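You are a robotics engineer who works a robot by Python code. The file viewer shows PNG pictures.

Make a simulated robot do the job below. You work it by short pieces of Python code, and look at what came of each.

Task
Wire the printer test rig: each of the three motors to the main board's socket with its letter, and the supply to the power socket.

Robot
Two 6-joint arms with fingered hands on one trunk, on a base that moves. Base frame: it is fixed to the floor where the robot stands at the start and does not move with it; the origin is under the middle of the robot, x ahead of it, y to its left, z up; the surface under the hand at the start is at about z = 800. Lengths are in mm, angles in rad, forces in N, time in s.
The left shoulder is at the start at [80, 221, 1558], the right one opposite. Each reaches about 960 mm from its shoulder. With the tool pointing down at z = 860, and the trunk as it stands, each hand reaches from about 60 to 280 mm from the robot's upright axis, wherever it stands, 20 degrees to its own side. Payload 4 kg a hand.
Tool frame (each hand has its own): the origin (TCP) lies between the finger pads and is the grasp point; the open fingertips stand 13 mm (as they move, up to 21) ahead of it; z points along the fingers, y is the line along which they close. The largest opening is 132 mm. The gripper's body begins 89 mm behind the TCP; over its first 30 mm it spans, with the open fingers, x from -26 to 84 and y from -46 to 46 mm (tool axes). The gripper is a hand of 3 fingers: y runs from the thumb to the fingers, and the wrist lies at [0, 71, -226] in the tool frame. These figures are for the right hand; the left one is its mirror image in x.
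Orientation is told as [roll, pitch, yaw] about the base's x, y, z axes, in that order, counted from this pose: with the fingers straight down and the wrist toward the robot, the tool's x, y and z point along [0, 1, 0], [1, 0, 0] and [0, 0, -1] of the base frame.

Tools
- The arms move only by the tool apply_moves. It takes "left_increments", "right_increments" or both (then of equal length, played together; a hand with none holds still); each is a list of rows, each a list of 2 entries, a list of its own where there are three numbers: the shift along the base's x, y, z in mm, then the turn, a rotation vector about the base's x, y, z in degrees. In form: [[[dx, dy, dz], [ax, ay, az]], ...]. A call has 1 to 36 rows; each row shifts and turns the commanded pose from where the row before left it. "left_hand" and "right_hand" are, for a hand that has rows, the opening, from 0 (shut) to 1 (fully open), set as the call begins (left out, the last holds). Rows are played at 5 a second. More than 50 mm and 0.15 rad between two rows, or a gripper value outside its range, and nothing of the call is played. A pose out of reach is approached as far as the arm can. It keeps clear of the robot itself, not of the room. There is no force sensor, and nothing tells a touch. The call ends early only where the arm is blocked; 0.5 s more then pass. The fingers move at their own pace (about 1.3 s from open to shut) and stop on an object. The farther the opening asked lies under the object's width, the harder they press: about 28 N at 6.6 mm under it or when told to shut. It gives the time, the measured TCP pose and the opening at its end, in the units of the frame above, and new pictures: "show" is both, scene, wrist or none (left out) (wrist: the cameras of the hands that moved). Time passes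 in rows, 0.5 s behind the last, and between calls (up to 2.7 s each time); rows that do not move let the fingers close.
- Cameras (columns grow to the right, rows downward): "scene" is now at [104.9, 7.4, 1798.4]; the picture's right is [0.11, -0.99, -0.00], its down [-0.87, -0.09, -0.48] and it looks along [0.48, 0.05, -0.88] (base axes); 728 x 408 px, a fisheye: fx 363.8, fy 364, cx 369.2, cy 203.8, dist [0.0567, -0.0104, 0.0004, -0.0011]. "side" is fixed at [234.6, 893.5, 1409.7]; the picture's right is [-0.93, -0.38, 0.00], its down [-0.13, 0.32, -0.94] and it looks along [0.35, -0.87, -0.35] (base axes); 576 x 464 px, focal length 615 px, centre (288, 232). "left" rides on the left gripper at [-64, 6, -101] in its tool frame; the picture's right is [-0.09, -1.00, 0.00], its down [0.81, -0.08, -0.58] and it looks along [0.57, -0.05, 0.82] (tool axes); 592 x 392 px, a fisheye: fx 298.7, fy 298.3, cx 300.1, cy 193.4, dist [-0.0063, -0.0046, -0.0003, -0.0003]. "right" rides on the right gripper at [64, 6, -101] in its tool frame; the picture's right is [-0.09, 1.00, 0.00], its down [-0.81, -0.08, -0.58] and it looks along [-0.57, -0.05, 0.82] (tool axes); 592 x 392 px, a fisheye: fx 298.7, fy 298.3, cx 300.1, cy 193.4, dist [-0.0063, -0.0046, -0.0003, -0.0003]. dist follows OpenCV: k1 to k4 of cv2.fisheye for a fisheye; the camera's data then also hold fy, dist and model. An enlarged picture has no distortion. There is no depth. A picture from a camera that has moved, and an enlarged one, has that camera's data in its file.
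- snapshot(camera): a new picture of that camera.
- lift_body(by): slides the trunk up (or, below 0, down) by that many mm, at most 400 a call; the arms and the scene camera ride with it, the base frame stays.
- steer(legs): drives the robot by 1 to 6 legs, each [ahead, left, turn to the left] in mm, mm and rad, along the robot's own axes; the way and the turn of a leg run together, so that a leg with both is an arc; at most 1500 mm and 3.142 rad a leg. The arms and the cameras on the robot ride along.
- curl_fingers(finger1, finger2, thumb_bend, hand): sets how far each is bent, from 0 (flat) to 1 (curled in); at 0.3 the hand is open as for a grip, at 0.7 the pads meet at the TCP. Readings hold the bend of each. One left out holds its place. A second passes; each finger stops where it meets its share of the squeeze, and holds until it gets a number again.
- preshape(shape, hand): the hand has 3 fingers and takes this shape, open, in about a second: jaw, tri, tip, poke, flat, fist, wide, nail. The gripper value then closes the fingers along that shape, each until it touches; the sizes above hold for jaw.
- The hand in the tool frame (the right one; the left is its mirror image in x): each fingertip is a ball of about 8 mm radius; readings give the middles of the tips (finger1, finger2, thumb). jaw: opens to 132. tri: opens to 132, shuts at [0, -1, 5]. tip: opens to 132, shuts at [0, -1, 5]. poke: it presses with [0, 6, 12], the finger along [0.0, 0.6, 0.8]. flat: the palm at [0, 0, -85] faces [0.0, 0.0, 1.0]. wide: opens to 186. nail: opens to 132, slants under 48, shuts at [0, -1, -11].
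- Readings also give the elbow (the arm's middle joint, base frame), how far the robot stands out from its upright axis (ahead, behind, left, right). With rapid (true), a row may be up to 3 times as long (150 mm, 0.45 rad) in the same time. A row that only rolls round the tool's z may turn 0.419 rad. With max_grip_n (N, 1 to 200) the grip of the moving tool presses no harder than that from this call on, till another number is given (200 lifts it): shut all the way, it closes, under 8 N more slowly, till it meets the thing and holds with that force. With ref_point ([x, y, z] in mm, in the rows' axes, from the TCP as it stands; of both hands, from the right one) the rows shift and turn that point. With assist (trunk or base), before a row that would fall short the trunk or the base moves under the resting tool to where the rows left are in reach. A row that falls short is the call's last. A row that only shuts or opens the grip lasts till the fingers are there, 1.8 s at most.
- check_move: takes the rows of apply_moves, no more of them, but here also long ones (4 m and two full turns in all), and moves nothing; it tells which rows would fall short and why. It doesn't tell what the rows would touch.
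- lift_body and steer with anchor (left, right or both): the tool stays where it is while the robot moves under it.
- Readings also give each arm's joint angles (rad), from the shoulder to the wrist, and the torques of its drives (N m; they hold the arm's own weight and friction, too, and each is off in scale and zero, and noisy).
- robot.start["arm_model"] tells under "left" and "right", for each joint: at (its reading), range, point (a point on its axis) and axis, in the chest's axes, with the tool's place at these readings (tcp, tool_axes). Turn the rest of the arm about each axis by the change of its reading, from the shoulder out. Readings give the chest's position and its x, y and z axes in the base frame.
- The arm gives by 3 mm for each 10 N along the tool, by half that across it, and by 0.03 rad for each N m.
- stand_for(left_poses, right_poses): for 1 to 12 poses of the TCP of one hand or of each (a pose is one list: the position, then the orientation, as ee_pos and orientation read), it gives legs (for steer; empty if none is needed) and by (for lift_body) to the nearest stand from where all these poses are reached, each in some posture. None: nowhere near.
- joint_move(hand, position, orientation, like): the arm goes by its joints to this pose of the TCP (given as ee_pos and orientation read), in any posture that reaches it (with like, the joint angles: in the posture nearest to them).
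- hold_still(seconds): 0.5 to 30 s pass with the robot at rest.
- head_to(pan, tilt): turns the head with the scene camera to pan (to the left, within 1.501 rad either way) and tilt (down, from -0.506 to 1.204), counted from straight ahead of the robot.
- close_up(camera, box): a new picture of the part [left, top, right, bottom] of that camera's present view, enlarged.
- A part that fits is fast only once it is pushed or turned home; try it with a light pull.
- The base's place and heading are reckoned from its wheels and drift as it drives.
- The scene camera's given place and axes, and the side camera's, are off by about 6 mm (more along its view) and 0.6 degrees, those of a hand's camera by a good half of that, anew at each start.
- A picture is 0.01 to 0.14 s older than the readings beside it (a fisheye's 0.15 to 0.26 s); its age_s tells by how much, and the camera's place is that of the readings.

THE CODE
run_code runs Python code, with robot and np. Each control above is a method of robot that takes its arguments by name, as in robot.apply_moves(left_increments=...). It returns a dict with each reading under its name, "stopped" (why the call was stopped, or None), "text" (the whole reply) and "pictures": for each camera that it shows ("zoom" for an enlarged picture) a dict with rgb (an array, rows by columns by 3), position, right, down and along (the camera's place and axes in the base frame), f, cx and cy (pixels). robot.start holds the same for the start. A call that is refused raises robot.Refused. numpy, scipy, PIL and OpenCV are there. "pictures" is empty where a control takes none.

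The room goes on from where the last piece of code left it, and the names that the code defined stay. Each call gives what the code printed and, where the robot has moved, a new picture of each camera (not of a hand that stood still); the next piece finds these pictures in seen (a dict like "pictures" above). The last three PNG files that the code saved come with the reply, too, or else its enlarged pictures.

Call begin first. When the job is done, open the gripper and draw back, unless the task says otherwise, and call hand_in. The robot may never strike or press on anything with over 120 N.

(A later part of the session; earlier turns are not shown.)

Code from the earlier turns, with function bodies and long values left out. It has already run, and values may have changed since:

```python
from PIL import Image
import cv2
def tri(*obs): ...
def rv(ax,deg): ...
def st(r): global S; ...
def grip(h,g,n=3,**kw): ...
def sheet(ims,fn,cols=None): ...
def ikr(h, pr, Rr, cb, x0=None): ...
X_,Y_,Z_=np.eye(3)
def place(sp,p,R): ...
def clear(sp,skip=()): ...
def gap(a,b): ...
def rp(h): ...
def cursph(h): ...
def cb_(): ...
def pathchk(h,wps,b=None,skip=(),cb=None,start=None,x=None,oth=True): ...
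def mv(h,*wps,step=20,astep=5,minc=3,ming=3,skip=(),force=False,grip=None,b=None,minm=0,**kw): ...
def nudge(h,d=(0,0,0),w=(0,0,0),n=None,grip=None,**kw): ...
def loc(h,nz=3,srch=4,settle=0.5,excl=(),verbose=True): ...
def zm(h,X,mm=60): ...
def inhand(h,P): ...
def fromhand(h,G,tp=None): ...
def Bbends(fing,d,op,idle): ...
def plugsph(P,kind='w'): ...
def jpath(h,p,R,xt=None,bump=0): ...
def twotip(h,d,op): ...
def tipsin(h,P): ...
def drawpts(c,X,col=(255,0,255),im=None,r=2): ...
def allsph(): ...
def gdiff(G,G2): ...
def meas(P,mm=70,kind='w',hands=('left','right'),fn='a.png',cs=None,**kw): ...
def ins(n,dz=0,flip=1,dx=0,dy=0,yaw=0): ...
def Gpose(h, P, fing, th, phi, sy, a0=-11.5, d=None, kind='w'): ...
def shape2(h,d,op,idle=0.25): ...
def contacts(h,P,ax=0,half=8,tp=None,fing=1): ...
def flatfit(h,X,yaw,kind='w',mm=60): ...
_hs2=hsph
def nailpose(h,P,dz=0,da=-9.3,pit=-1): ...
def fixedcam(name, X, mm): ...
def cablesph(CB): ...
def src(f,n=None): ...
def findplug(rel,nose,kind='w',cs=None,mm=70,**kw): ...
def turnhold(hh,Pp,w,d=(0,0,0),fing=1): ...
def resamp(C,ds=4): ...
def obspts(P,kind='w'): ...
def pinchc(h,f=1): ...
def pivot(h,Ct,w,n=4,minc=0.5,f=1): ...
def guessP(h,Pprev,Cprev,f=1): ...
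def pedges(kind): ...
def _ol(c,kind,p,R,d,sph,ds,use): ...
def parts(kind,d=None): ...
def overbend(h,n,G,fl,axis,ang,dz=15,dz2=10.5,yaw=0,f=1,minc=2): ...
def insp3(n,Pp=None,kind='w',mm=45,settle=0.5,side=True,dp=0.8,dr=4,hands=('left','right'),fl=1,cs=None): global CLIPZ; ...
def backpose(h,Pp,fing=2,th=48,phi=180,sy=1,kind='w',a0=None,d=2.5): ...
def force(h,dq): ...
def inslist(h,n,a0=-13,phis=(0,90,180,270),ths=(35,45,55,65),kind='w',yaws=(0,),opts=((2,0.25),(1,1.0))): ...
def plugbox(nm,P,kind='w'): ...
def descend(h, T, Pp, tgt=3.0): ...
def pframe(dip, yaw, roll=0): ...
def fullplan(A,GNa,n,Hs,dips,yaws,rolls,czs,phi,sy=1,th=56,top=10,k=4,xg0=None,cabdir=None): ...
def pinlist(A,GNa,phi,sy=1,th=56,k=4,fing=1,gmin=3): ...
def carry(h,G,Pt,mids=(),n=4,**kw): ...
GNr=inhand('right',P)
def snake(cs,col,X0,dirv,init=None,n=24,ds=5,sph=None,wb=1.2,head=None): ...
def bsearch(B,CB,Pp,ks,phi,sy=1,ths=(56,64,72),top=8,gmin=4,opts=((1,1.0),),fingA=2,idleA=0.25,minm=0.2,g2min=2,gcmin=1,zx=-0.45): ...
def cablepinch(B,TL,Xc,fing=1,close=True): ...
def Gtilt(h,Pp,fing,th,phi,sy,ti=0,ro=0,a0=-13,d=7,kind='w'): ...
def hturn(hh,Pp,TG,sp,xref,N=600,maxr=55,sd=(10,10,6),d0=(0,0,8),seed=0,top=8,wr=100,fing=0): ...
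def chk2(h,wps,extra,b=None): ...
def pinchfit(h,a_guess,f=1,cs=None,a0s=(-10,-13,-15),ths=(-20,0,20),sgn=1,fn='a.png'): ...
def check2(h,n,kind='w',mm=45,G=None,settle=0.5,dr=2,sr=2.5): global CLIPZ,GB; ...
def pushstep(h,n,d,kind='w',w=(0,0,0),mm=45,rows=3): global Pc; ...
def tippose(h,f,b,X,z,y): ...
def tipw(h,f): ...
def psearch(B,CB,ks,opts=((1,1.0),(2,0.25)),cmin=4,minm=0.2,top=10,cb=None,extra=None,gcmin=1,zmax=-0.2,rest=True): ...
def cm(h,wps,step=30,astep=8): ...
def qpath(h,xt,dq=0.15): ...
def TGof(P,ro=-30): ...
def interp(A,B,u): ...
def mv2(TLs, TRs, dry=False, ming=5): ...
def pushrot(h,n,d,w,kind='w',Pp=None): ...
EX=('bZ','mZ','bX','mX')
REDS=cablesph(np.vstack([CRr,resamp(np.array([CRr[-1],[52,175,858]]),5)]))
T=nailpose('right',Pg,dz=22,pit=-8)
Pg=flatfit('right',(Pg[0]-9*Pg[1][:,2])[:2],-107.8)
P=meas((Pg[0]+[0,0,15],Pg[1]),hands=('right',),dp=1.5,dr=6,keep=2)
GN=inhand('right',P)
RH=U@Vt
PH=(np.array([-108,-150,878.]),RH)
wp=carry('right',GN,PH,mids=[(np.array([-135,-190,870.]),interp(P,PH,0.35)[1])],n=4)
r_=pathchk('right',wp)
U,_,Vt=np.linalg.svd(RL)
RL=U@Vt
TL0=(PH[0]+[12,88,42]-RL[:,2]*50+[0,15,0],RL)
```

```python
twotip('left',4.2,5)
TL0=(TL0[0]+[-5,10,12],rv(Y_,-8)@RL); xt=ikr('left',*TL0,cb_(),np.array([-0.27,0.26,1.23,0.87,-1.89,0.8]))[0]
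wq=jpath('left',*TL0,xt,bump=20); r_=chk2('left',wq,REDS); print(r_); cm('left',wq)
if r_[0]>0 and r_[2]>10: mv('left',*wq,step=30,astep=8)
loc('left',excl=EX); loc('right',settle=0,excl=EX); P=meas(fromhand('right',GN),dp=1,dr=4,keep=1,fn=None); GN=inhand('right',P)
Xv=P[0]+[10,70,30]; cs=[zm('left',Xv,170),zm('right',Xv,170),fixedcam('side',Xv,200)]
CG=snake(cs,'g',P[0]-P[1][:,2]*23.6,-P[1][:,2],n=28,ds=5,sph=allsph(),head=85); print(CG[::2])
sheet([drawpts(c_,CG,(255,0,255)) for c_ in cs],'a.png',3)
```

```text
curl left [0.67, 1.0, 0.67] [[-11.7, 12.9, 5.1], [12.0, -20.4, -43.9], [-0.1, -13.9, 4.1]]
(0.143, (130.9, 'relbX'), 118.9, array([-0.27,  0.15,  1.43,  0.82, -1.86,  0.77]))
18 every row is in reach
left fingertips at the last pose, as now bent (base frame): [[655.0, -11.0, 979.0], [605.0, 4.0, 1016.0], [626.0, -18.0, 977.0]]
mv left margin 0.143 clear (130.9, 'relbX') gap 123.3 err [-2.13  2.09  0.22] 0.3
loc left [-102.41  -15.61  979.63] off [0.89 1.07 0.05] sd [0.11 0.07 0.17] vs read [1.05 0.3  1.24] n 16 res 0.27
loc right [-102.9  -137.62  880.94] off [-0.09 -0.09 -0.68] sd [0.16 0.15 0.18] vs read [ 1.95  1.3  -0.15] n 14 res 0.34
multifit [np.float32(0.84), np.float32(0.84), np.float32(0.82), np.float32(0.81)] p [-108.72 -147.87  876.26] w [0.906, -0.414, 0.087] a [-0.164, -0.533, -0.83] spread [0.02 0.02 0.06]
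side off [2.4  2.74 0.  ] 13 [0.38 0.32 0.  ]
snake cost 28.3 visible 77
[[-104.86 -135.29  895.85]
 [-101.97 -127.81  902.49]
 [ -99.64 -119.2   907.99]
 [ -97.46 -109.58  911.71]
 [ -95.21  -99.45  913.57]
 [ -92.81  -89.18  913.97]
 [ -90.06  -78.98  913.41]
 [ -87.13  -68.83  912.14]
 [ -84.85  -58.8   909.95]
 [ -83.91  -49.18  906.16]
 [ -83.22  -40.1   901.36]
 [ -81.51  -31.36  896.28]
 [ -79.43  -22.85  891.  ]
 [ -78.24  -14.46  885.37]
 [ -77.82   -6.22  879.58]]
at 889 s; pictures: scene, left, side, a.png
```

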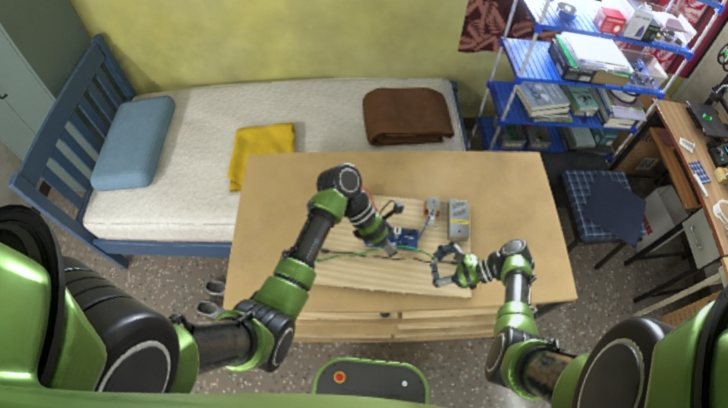

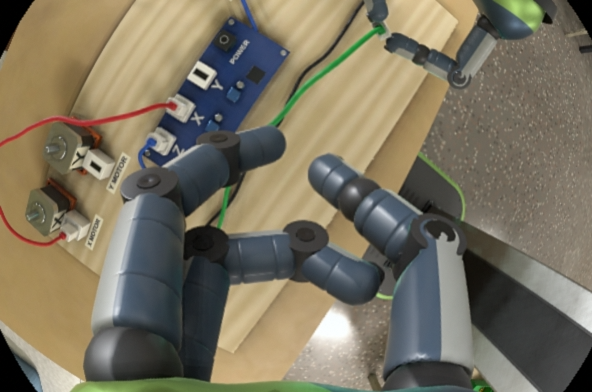

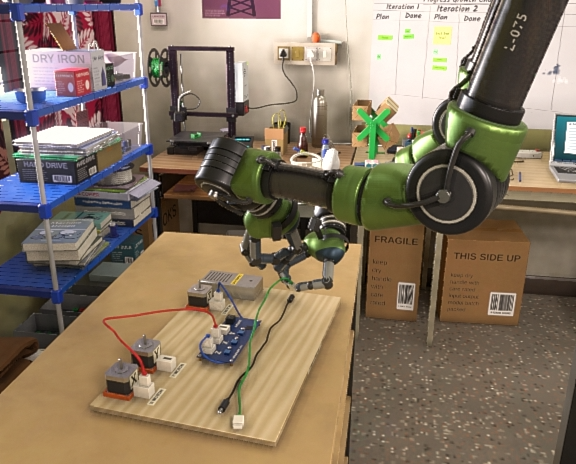

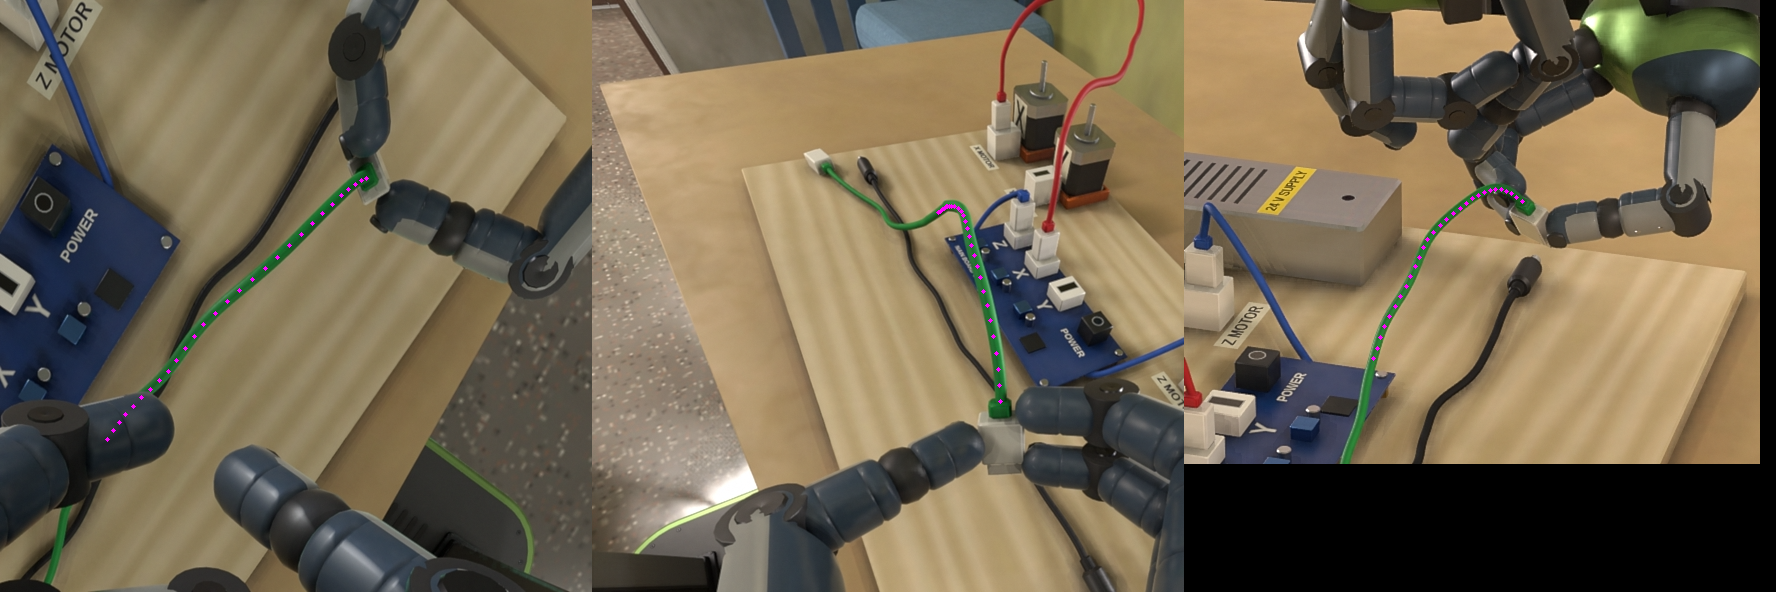

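```python
out=bsearch('left',CG,P,(14,15,16),0,sy=1,ths=(56,64),top=12)
```

```text
[352 349 298 284  85   0]
1.97 15 1 -15 -1 75 65.9 [ 4.8 18.3] 8.1 0.75 [-0.47  0.35  1.05 -0.03 -1.16 -2.18] [-0.34 -0.38 -0.86]
1.97 16 1 -15 -1 90 69.5 [ 7.2 19.2] 7.8 0.74 [-0.54  0.37  1.04 -0.22 -1.22 -2.08] [-0.3  -0.23 -0.93]
1.96 14 1 0 1 90 58.5 [ 0.2 10.9] 9.5 0.24 [-0.43  0.43  0.9   0.63 -1.77  0.75] [-0.04 -0.15 -0.99]
1.89 14 1 -15 -1 60 60.5 [ 1.6 16.8] 8.3 0.7 [-0.39  0.34  1.    0.21 -1.1  -2.3 ] [-0.38 -0.54 -0.75]
1.85 16 1 0 1 105 65.4 [-0.8  9.8] 9.5 0.28 [-0.46  0.41  0.95  0.57 -1.73  0.92] [-0.   -0.02 -1.  ]
1.83 16 1 0 -1 90 67.1 [ 1.  10.5] 8.2 0.9 [-0.59  0.19  1.28 -0.38 -1.11 -1.89] [-0.04 -0.28 -0.96]
1.8 15 1 0 1 105 61.0 [-0.3  8.9] 9.8 0.26 [-0.51  0.44  0.92  0.5  -1.75  0.93] [ 0.01  0.05 -1.  ]
1.8 16 1 15 -1 105 58.6 [-1.6 12.1] 8.7 0.81 [-0.79  0.17  1.25 -0.85 -1.2  -1.51] [ 0.24 -0.05 -0.97]
1.72 16 1 -15 -1 75 69.6 [-1.  14.3] 7.9 0.77 [-0.42  0.32  1.07  0.05 -1.14 -2.18] [-0.33 -0.47 -0.82]
1.7 15 1 -15 -1 60 65.2 [-2.7 13.7] 8.3 0.7 [-0.35  0.33  1.    0.26 -1.08 -2.3 ] [-0.37 -0.6  -0.71]
1.66 14 1 -15 -1 45 58.8 [-4.6 12.4] 6.7 0.54 [-0.28  0.36  0.87  0.52 -1.02 -2.46] [-0.39 -0.73 -0.56]
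1.55 16 1 0 1 120 51.6 [-1.5  7. ] 9.9 0.29 [-0.58  0.48  0.85  0.38 -1.71  1.1 ] [ 0.04  0.23 -0.97]
at 889 s; pictures: none, as the robot has not moved
```

```python
o=[x for x in out if x[1:6]==(16,1,-15,-1,90)][0]; TL=o[-1]; Xc=CG[16]
pre=(TL[0]-TL[1][:,2]*35,TL[1]); hi=(pre[0]+[0,25,35],pre[1]); xt=ikr('left',*hi,cb_(),o[10])[0]
ex=np.vstack([REDS,cablesph(CG),plugsph(P)])
wq=jpath('left',*hi,xt,bump=10)+[pre]; r_=chk2('left',wq,ex); print(r_); cm('left',wq)
if r_[0]>0 and r_[2]>10:
    mv('left',*wq,step=30,astep=8)
    loc('left',excl=EX); loc('right',settle=0,excl=EX)
    cs=[zm('left',Xc,110),zm('right',Xc,110),fixedcam('side',Xc,130)]
    C2=snake(cs,'g',CG[8],CG[9]-CG[8],init=CG[9:26],n=16,ds=5,sph=allsph()); print(C2[8],Xc)
    sheet([drawpts(c_,C2,(255,0,255)) for c_ in cs],'a.png',3)
```

```text
(0.136, (89.8, 'relbX'), 25.0, array([-0.51,  0.36,  1.14, -0.21, -1.31, -2.13]))
30 every row is in reach
left fingertips at the last pose, as now bent (base frame): [[658.0, -42.0, 947.0], [713.0, -33.0, 979.0], [685.0, -39.0, 937.0]]
mv left margin 0.136 clear (89.8, 'relbX') gap 89.0 err [-0.06 -2.99  0.38] 0.2
loc left [-67.03 -58.09 947.49] off [2.32 1.1  0.46] sd [0.05 0.05 0.15] vs read [2.   0.54 0.3 ] n 17 res 0.37
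loc right [-102.73 -137.78  880.59] off [ 0.64  1.31 -1.12] sd [0.19 0.22 0.24] vs read [ 2.18  0.83 -0.4 ] n 14 res 0.49
side off [2.32 2.73 0.  ] 13 [0.32 0.36 0.  ]
snake cost 9.9 visible 42
[-85.73 -60.96 910.75] [-84.85 -58.8  909.95]
at 896 s; pictures: scene, left, side, a.png
```

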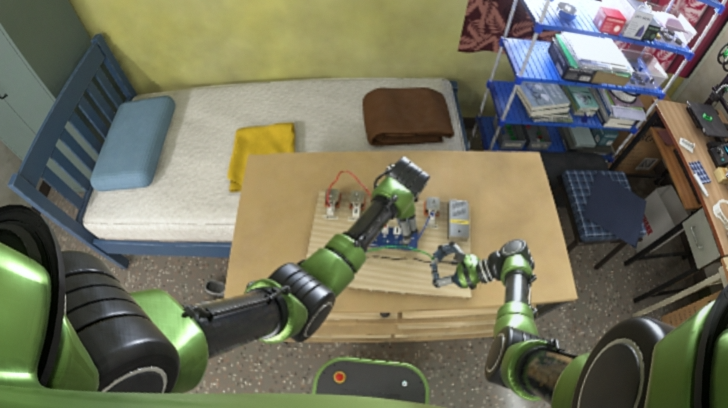

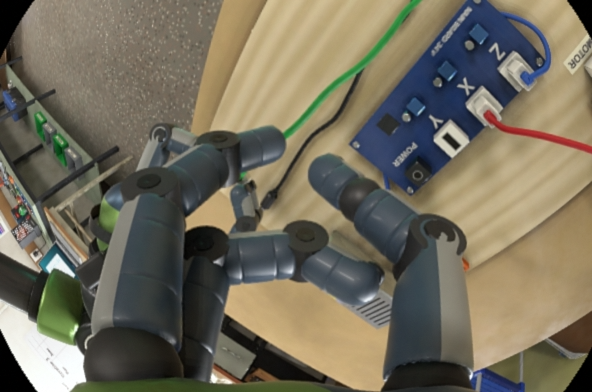

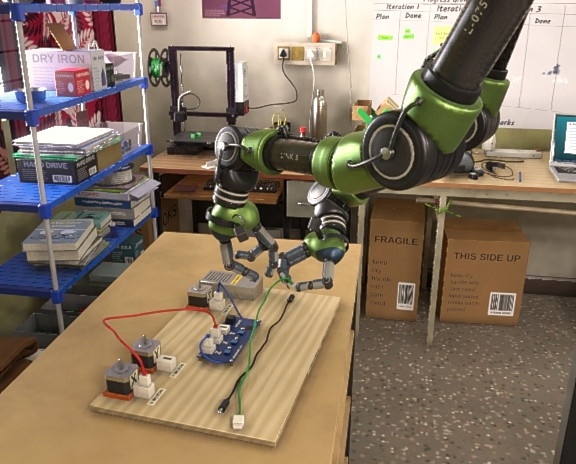

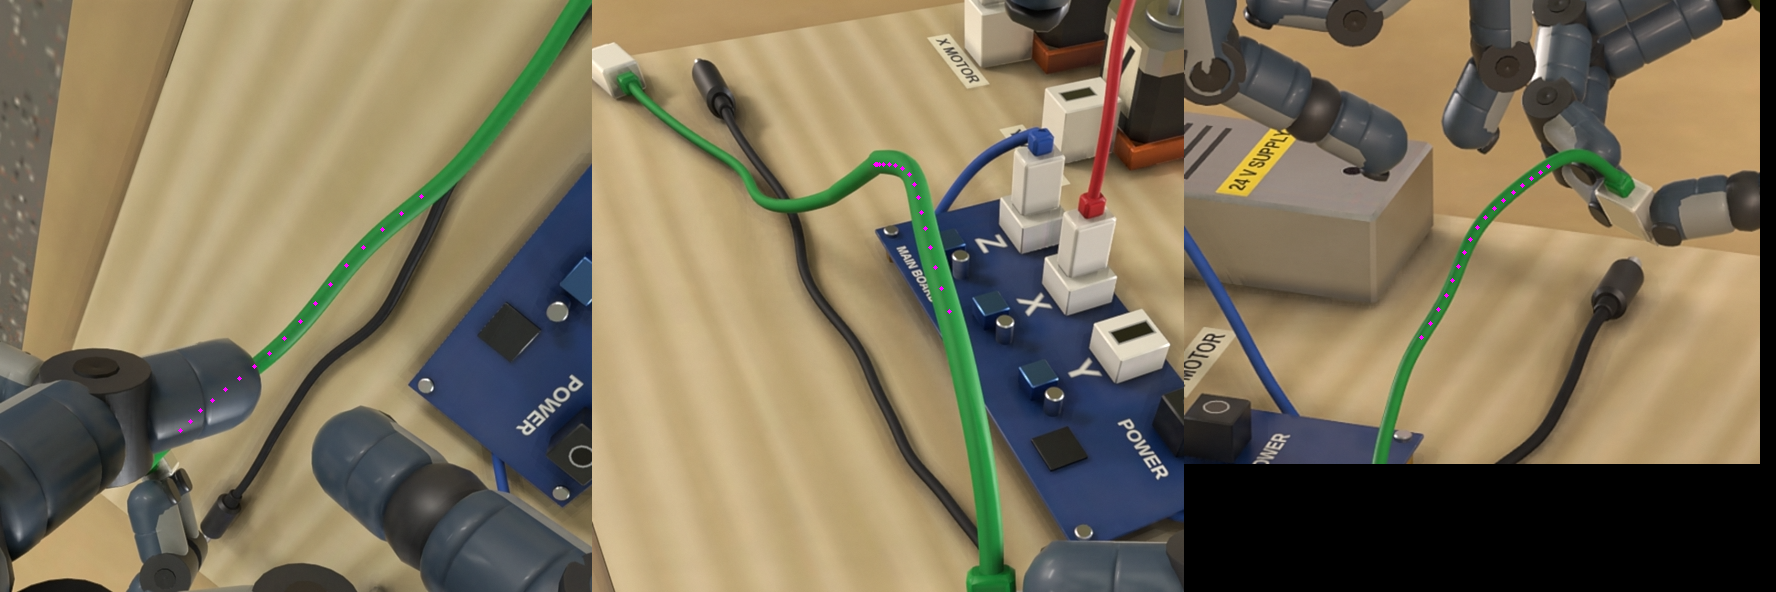

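```python
Xc=C2[8]; nudge('left',n=1,max_grip_n=14)
cablepinch('left',TL,Xc); print(S['left_fingertips'])
```

```text
mv left margin 0.725 clear (75.1, 'relbX') gap 73.0 err [ 0.51 -0.2  -1.68] 0.2
settled left [ 0.35 -0.23 -0.15]
pinch centre [-86.07 -60.75 910.87]
curl left [0.71, 1.0, 0.72] [[-11.8, 5.8, 3.7], [12.0, -20.4, -43.9], [-0.3, -6.1, 3.3]]
16.6
[[-11.8, 5.8, 3.7], [12.0, -20.4, -43.9], [-0.3, -6.1, 3.3]]
at 903 s; pictures: scene, left, side, a.png
```

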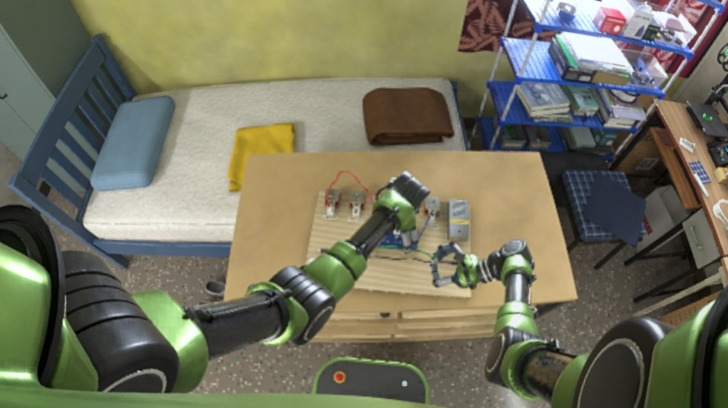

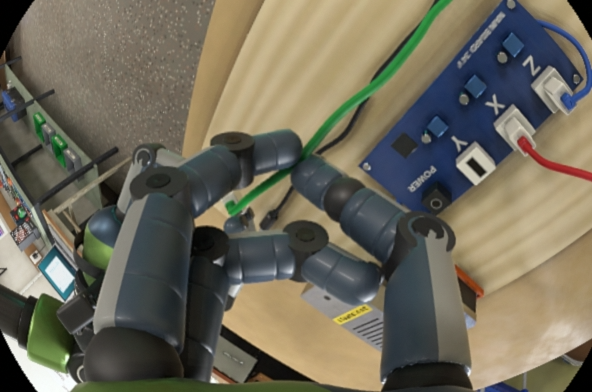

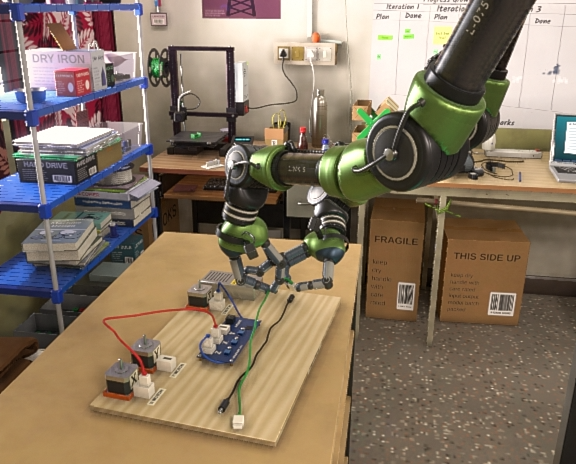

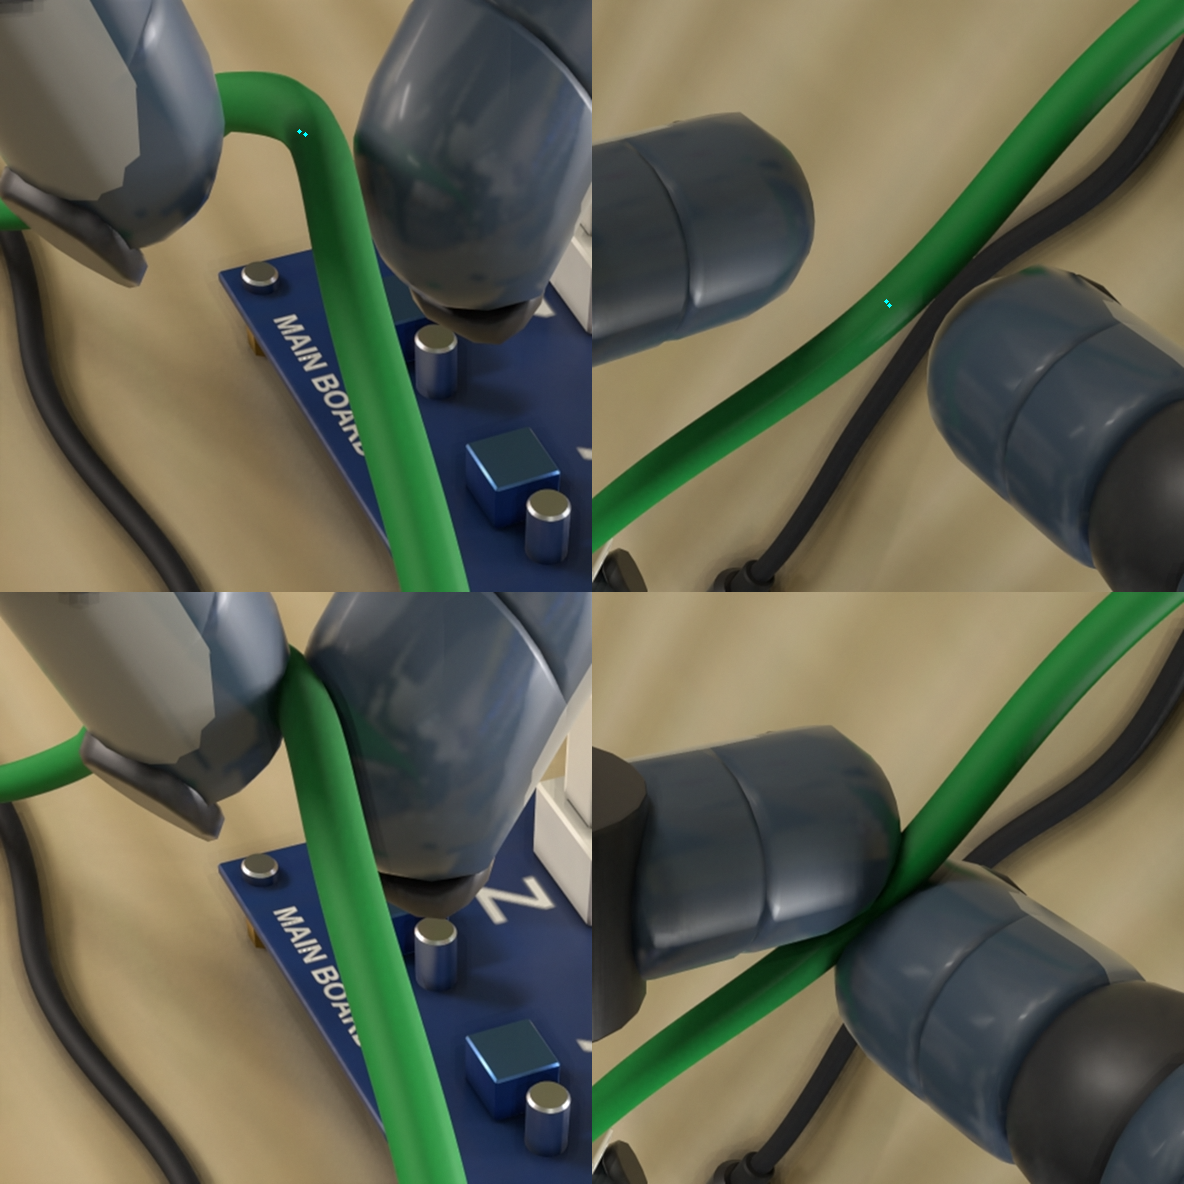

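```python
grip('right',0.25,6,max_grip_n=28)
p,R=rp('right'); mv('right',(p-R[:,2]*15+[0,0,-2],R),(p-R[:,2]*50+[0,0,6],R),step=8,force=True)
st(robot.preshape(shape='jaw',hand='right')); shape2('right',12,5)
loc('left',excl=EX,settle=1.5); loc('right',settle=0,excl=EX)
Xv=P[0]+[0,5,10]; cs=[zm('right',Xv,90),fixedcam('side',Xv,110),fixedcam('scene',Xv,130)]
P=meas(P,cs=cs,dp=4,dr=15,keep=3); print(P,S['left_fingertips'])
```

```text
mv right margin 0.102 clear (59.1, 'liekR') gap 73.0 err [ 0.8  -0.96 -1.01] 0.2
curl right [0.25, 0.61, 0.64] [[11.5, 78.4, 2.8], [-11.4, 21.5, 8.3], [0.0, -18.8, 3.8]]
loc left [-82.1  -65.26 915.65] off [-0.42  1.1   0.49] sd [0.07 0.05 0.15] vs read [0.9  1.25 0.26] n 11 res 0.24
loc right [-124.04 -173.87  913.07] off [ 0.28  0.7  -0.53] sd [0.13 0.12 0.16] vs read [1.61 0.54 0.68] n 14 res 0.3
side off [2.33 2.77 0.  ] 9 [0.17 0.3  0.  ]
scene off [ 7.49 -4.6   0.  ] 5 [0.73 0.72 0.  ]
multifit [np.float32(0.3), np.float32(0.29), np.float32(0.29), np.float32(0.29), np.float32(0.29), np.float32(0.28)] p [-108.19 -148.6   873.64] w [0.997, -0.076, -0.023] a [-0.064, -0.597, -0.799] spread [0.38 0.74 0.31]
(array([-108.19, -148.6 ,  873.64]), array([[ 1.  , -0.05, -0.06],
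       [-0.08, -0.8 , -0.6 ],
       [-0.02,  0.6 , -0.8 ]])) [[-11.8, 5.8, 3.7], [12.0, -20.4, -43.9], [-0.3, -6.1, 3.3]]
at 912 s; pictures: scene, right, side
```

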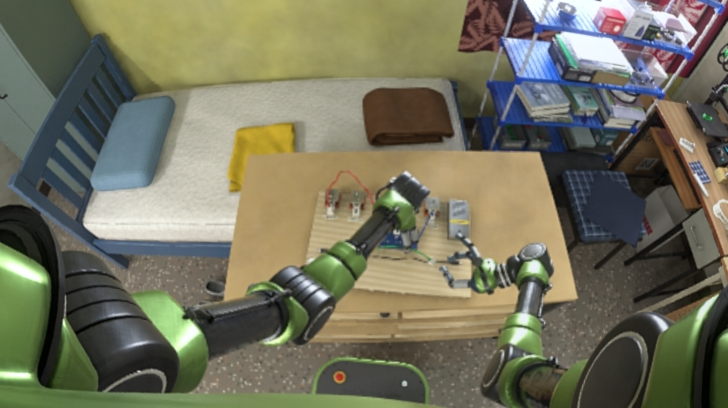

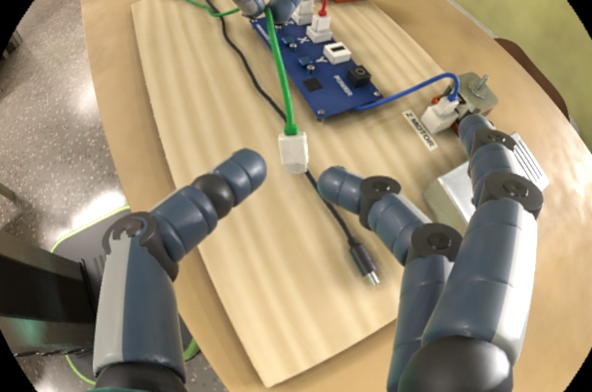

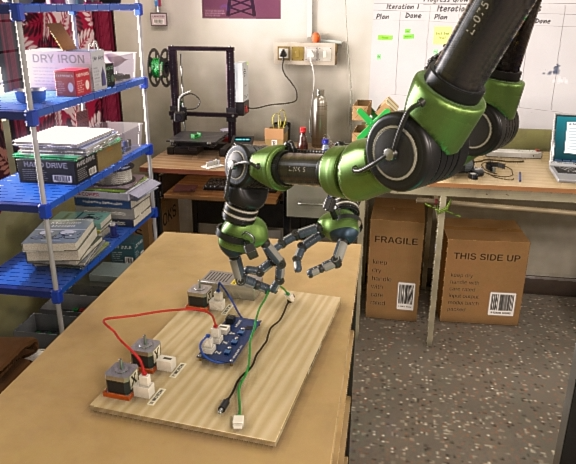

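```python
sheet([cv2.resize(c_['rgb'],None,fx=1,fy=1) for c_ in cs],'b.png',3); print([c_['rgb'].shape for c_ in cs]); src(sheet)
```

```text
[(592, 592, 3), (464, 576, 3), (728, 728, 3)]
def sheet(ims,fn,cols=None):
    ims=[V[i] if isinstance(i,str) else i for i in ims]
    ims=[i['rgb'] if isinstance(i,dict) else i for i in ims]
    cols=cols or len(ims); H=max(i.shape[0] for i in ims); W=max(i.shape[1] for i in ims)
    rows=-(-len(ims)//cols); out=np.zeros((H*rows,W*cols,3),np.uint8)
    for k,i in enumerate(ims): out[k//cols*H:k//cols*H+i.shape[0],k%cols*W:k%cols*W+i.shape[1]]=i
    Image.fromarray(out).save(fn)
at 912 s; pictures: none, as the robot has not moved
```

```python
_sheet0=sheet
def sheet(ims,fn,cols=None):
    _sheet0(ims,fn,cols); im=Image.open(fn)
    if im.size[0]>1800: s=1800/im.size[0]; im.resize((1800,int(im.size[1]*s))).save(fn); print('sheet scaled',round(s,3))
sheet([cs[0]['rgb'],cs[1]['rgb']],'a.png',2)
```

```text
at 912 s; pictures: a.png
```

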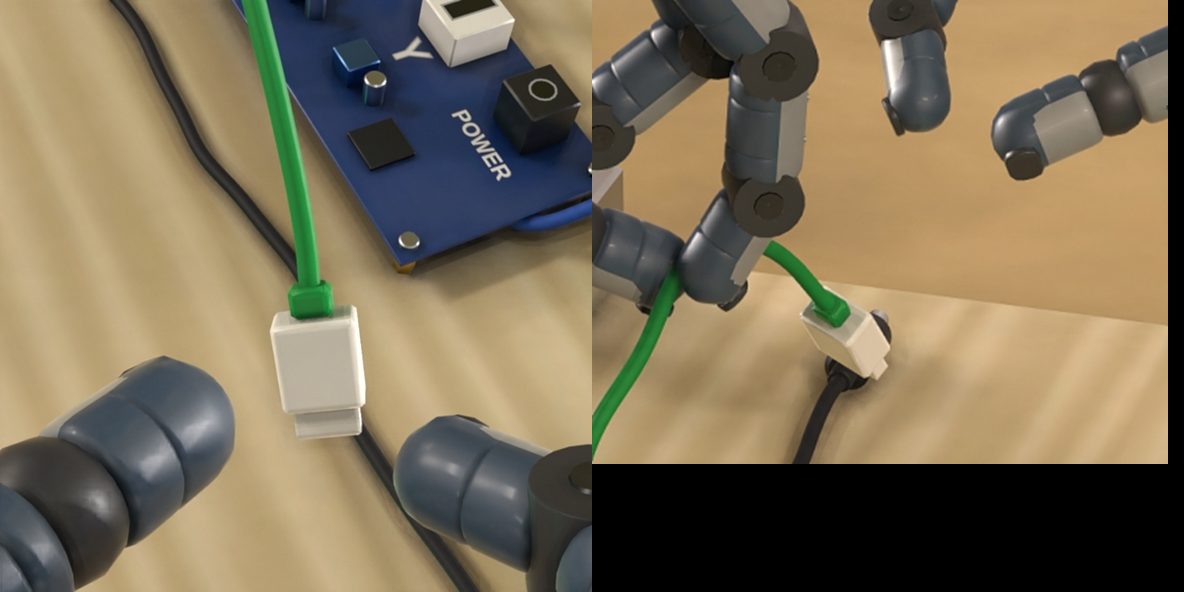

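```python
rel=tri((cs[0],(311,298)),(cs[1],(829-592,308))); nose=tri((cs[0],(328,432)),(cs[1],(875-592,368))); print(rel,nose)
P=findplug(rel[0],nose[0],cs=cs[:2]); print(P)
if P[1][0,0]<0: P=(P[0],P[1]*[-1,-1,1])
ol=cursph('left'); sp=_hs2('right',Bbends(2,12,4,0.25))
for th in (50,55,60,65):
    T=Gtilt('right',P,2,th,0,1); print(th,T[1][:,2],[round(gap(ol,place(sp,T[0]-T[1][:,2]*k,T[1])),1) for k in (0,12,25)],clear(place(sp,*T)))
    p2,R2,_=Gpose('right',ins('bY',0,-1),2,th,0,1,a0=-12,d=5.5); print('   ins',clear(place(_hs2('right',Bbends(2,5.5,0,0.25)),p2,R2)),round(gap(place(_hs2('right',Bbends(2,5.5,0,0.25)),p2,R2),REDS),1),ikr('right',p2,R2,cb_()))
```

```text
(array([-100.2 , -130.48,  871.37]), array([0.06, 0.06])) (array([-105.17, -147.68,  848.7 ]), array([1.7, 1.7]))
[(0.85, 0), (0.85, 30), (0.85, 150), (0.65, 90), (0.64, 60), (0.62, 120)]
multifit [np.float32(0.85), np.float32(0.85), np.float32(0.85), np.float32(0.85), np.float32(0.85), np.float32(0.85)] p [-102.61 -143.82  854.66] w [-0.882, 0.421, -0.214] a [-0.101, -0.611, -0.785] spread [0.02 0.   0.01]
(array([-102.61, -143.82,  854.66]), array([[-0.88,  0.46, -0.1 ],
       [ 0.42,  0.67, -0.61],
       [-0.21, -0.58, -0.79]]))
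50 [ 0.59 -0.74 -0.31] [16.3, 20.7, 22.6] (15.1, 'rig')
   ins (1.7, 'plugbX') 11.0 (array([-0.4 ,  0.11,  1.01,  0.56, -0.61,  0.77]), np.float64(0.7103749273165156))
55 [ 0.64 -0.72 -0.25] [20.9, 26.9, 29.3] (11.6, 'rig')
   ins (1.8, 'plugbX') 11.6 (array([-0.42,  0.1 ,  0.98,  0.61, -0.49,  0.69]), np.float64(0.6842611519914668))
60 [ 0.69 -0.7  -0.18] [26.7, 32.9, 35.4] (8.0, 'rig')
   ins (1.9, 'plugbX') 12.2 (array([-0.44,  0.09,  0.94,  0.7 , -0.36,  0.56]), np.float64(0.6395560691804154))
65 [ 0.74 -0.67 -0.11] [33.4, 38.6, 40.7] (4.6, 'rig')
   ins (1.9, 'plugbX') 12.8 (array([-0.46,  0.09,  0.87,  0.93, -0.24,  0.29]), np.float64(0.5730015793823886))
at 912 s; pictures: a.png
```

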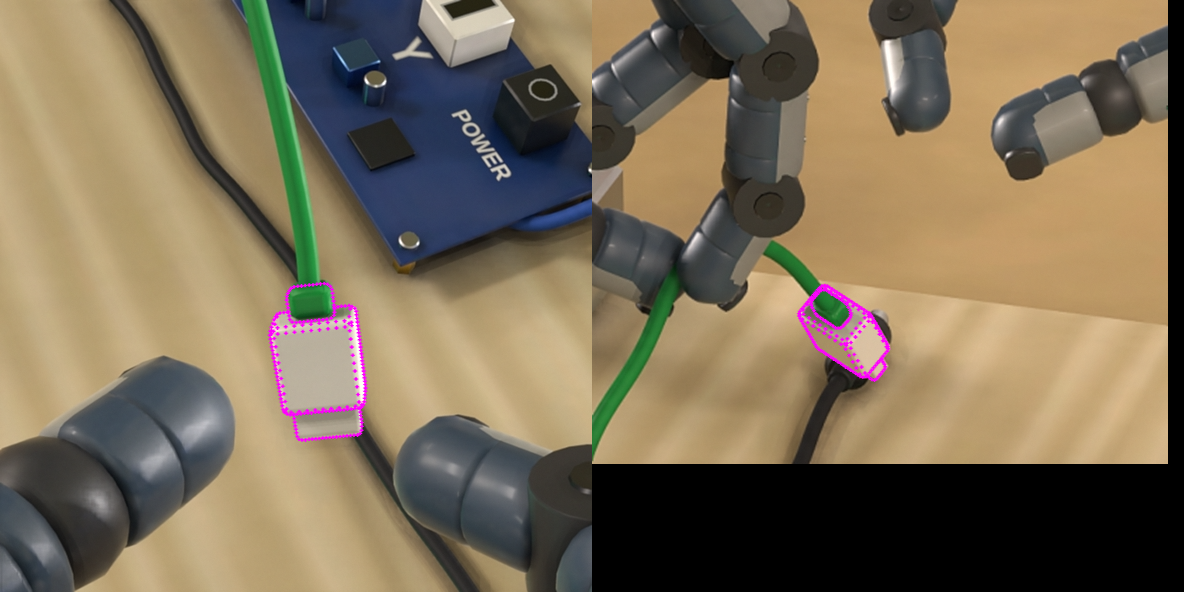

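```python
TG=Gtilt('right',P,2,55,0,1); out=hturn('left',P,TG,sp,np.array([-0.42,0.1,0.98,0.61,-0.49,0.69]),N=700,maxr=25,d0=(15,-5,18),sd=(8,6,5))
```

```text
549
1.38 [-4.  4.  1.] [11. -3.  9.] 24.6 72.1 52.2 91 0.67 0.68 [-0.74  0.07  0.98 -0.76 -1.02  2.13] [ 0.64 -0.73 -0.25] [-0.14 -0.67 -0.73]
1.36 [ 4. -2.  0.] [ 6. -3. 14.] 23.0 87.1 43.7 85 0.73 0.7 [-0.75  0.04  1.   -0.82 -0.91  2.29] [ 0.65 -0.71 -0.27] [-0.07 -0.56 -0.83]
1.36 [2. 8. 4.] [-2. -4. 15.] 31.7 79.1 50.5 84 0.6 0.88 [-0.71 -0.03  1.18 -0.58 -1.02  1.95] [ 0.65 -0.66 -0.37] [-0.17 -0.59 -0.79]
1.36 [3. 9. 0.] [ 1. -8. 12.] 29.1 78.4 46.7 85 0.5 0.85 [-0.71  0.    1.15 -0.56 -1.04  2.  ] [ 0.6  -0.7  -0.39] [-0.22 -0.56 -0.79]
1.35 [ 0. -0.  0.] [ 0. -0.  0.] 11.6 72.2 35.9 86 0.75 0.61 [-0.77  0.08  0.91 -0.83 -0.95  2.31] [ 0.64 -0.72 -0.25] [-0.1  -0.61 -0.79]
1.34 [ 0.  0. -0.] [14. -2. 18.] 29.4 85.1 53.6 85 0.74 0.69 [-0.74  0.07  0.99 -0.79 -0.98  2.22] [ 0.64 -0.73 -0.25] [-0.11 -0.61 -0.79]
1.34 [ 3.  3. -0.] [  2. -10.  16.] 29.0 88.7 48.7 87 0.67 0.81 [-0.72  0.    1.11 -0.69 -0.98  2.14] [ 0.63 -0.71 -0.32] [-0.15 -0.57 -0.81]
1.34 [-7.  9.  9.] [ 5. -6. 10.] 31.4 67.5 59.7 93 0.63 0.82 [-0.71 -0.    1.12 -0.68 -1.05  1.87] [ 0.7  -0.65 -0.28] [-0.12 -0.72 -0.69]
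at 912 s; pictures: none, as the robot has not moved
```

```python
P=turnhold('left',P,[0,0,0],[14,-3,20],fing=1)
TG=Gtilt('right',P,2,55,0,1); xt=np.array([-0.74,0.07,0.99,-0.79,-0.98,2.22]); c=pinchc('left',0)[0]
ex=np.vstack([plugsph(P),cablesph(resamp(np.array([P[0]-P[1][:,2]*24,(P[0]+c)/2+[0,-5,15],c,c+[5,50,-25],[-85,60,830]]),5))])
p,R=rp('right'); mv('right',(p+[-30,-8,5],rv(Z_,-12)@R))
far=(TG[0]-TG[1][:,2]*55+[-8,-15,6],TG[1]); wp=jpath('right',*far,xt); r_=chk2('right',wp,ex); print(r_); cm('right',wp)
if r_[2]>8 and r_[0]>0:
    mv('right',*wp,step=30,astep=7)
    loc('left',excl=EX); loc('right',settle=0,excl=EX)
    Xv=P[0]-8*P[1][:,2]; cs=[zm('right',Xv,70),fixedcam('side',Xv,110)]
    P=meas(P,cs=cs,dp=2,dr=10,keep=2); print(P)
```

```text
mv left margin 0.742 clear (74.5, 'relbX') gap 91.8 err [-0.14 -1.22  0.04] 0.2
mv right margin 0.125 clear (77.8, 'liekR') gap 103.0 err [-0.12 -0.8   0.62] 0.2
(0.19, (50.8, 'rig'), 18.5, array([-0.88, -0.01,  1.16, -0.75, -1.12,  2.25]))
19 every row is in reach
right fingertips at the last pose, as now bent (base frame): [[626.0, -127.0, 984.0], [614.0, -120.0, 920.0], [623.0, -95.0, 891.0]]
mv right margin 0.19 clear (50.8, 'rig') gap 18.5 err [-0.15 -0.28 -0.85] 0.3
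loc left [-67.87 -67.06 935.7 ] off [1.73 0.04 0.1 ] sd [0.06 0.05 0.16] vs read [2.82 0.95 1.21] n 12 res 0.2
loc right [-129.14 -107.41  907.97] off [-0.61 -1.23  1.11] sd [0.2  0.09 0.18] vs read [1.34 0.85 0.68] n 10 res 0.58
side off [2.46 2.79 0.  ] 12 [0.32 0.31 0.  ]
multifit [np.float32(0.76), np.float32(0.76), np.float32(0.76), np.float32(0.76), np.float32(0.72), np.float32(0.69)] p [ -86.87 -146.52  872.93] w [0.854, -0.46, 0.241] a [-0.098, -0.598, -0.795] spread [0.2  0.71 0.38]
(array([ -86.87, -146.52,  872.93]), array([[ 0.85, -0.51, -0.1 ],
       [-0.46, -0.66, -0.6 ],
       [ 0.24,  0.56, -0.8 ]]))
at 922 s; pictures: scene, right, left, side, a.png
```

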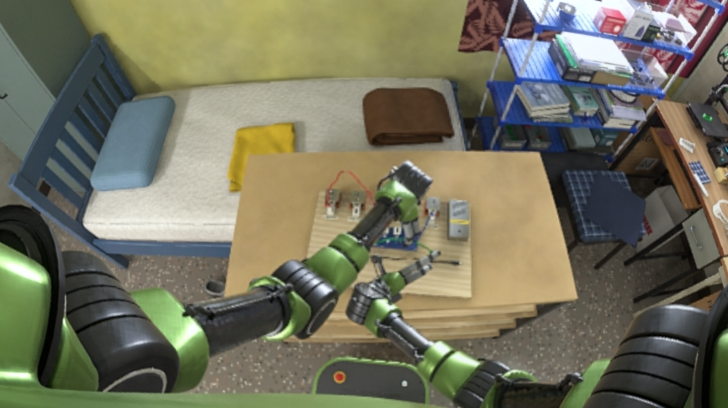

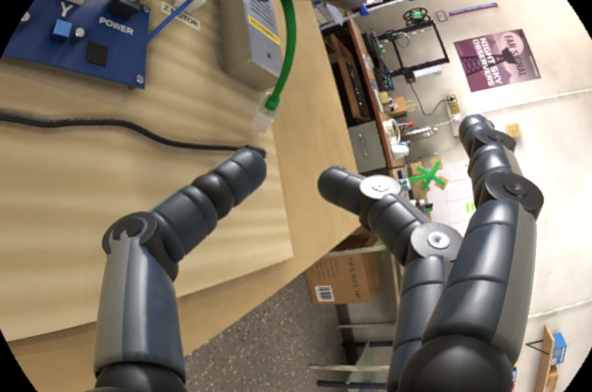

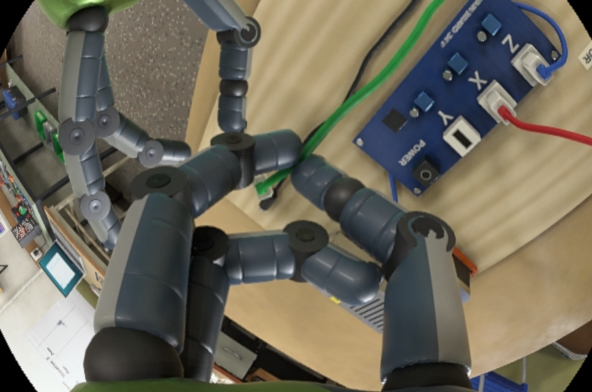

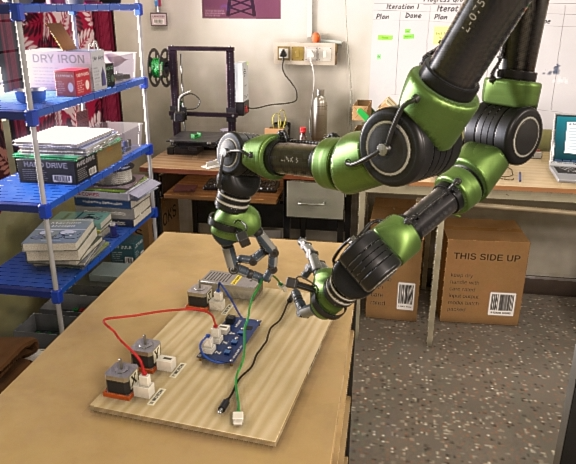

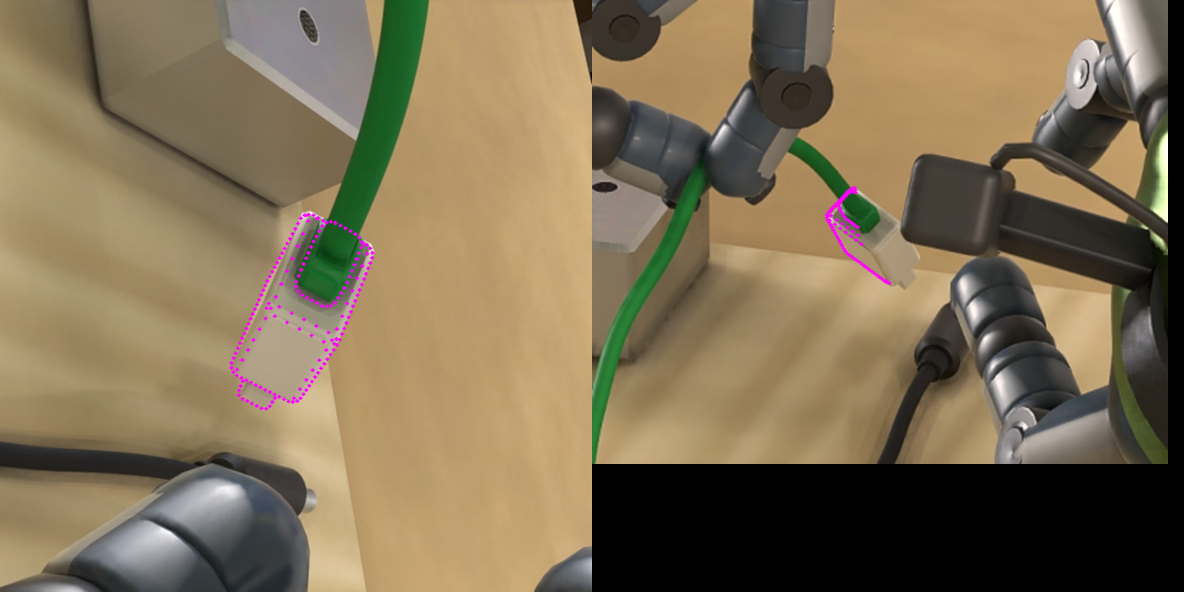

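```python
def TGof(P): 
    T=Gtilt('right',P,2,55,0,1,a0=-13); return (T[0]+T[1][:,2]*1.0,T[1])
TG=TGof(P); mv('right',(TG[0]-TG[1][:,2]*30,TG[1]),(TG[0]-TG[1][:,2]*14,TG[1]),step=8); loc('right',excl=EX)
Xv=P[0]-8*P[1][:,2]; P=meas(P,cs=[zm('right',Xv,70),fixedcam('side',Xv,110)],dp=1.5,dr=5,keep=2,fn=None); TG=TGof(P)
mv('right',TG,step=5); loc('right',excl=EX); loc('left',settle=0,excl=EX)
P=meas(P,cs=[zm('right',Xv,70),fixedcam('side',Xv,110),zm('left',Xv,70)],dp=1,dr=4,keep=2); print(contacts('right',P,ax=1,half=5,fing=2),TGof(P)[0]-rp('right')[0])
```

```text
mv right margin 0.664 clear (32.4, 'rig') gap 26.4 err [-0.71 -0.53 -0.5 ] 0.5
loc right [ -92.09 -123.11  890.72] off [-0.62 -1.04  1.01] sd [0.14 0.06 0.12] vs read [1.53 0.08 1.23] n 10 res 0.56
side off [2.43 2.79 0.  ] 12 [0.31 0.32 0.  ]
multifit [np.float32(0.83), np.float32(0.83), np.float32(0.83), np.float32(0.83), np.float32(0.83), np.float32(0.83)] p [ -87.69 -144.83  874.54] w [0.855, -0.458, 0.245] a [-0.105, -0.614, -0.782] spread [0.01 0.03 0.02]
mv right margin 0.643 clear (29.5, 'rig') gap 20.7 err [-2.19  0.52 -1.64] 0.4
loc right [ -84.27 -130.33  887.44] off [0.5  0.55 0.77] sd [0.1  0.05 0.13] vs read [2.05 0.42 1.05] n 9 res 0.34
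loc left [-67.94 -67.07 935.76] off [ 1.75 -0.08  0.16] sd [0.06 0.04 0.16] vs read [2.85 0.93 1.27] n 12 res 0.21
side off [2.43 2.79 0.  ] 12 [0.31 0.32 0.  ]
multifit [np.float32(0.85), np.float32(0.85), np.float32(0.85), np.float32(0.85), np.float32(0.85), np.float32(0.85)] p [ -87.34 -145.52  873.74] w [0.853, -0.457, 0.252] a [-0.094, -0.61, -0.787] spread [0.01 0.01 0.02]
[[  0.34  12.3  -14.26  11.06]
 [ -0.66 -13.3  -12.57 -11.61]] [ 0.34 -1.4  -0.09]
at 926 s; pictures: scene, right, side, a.png
```

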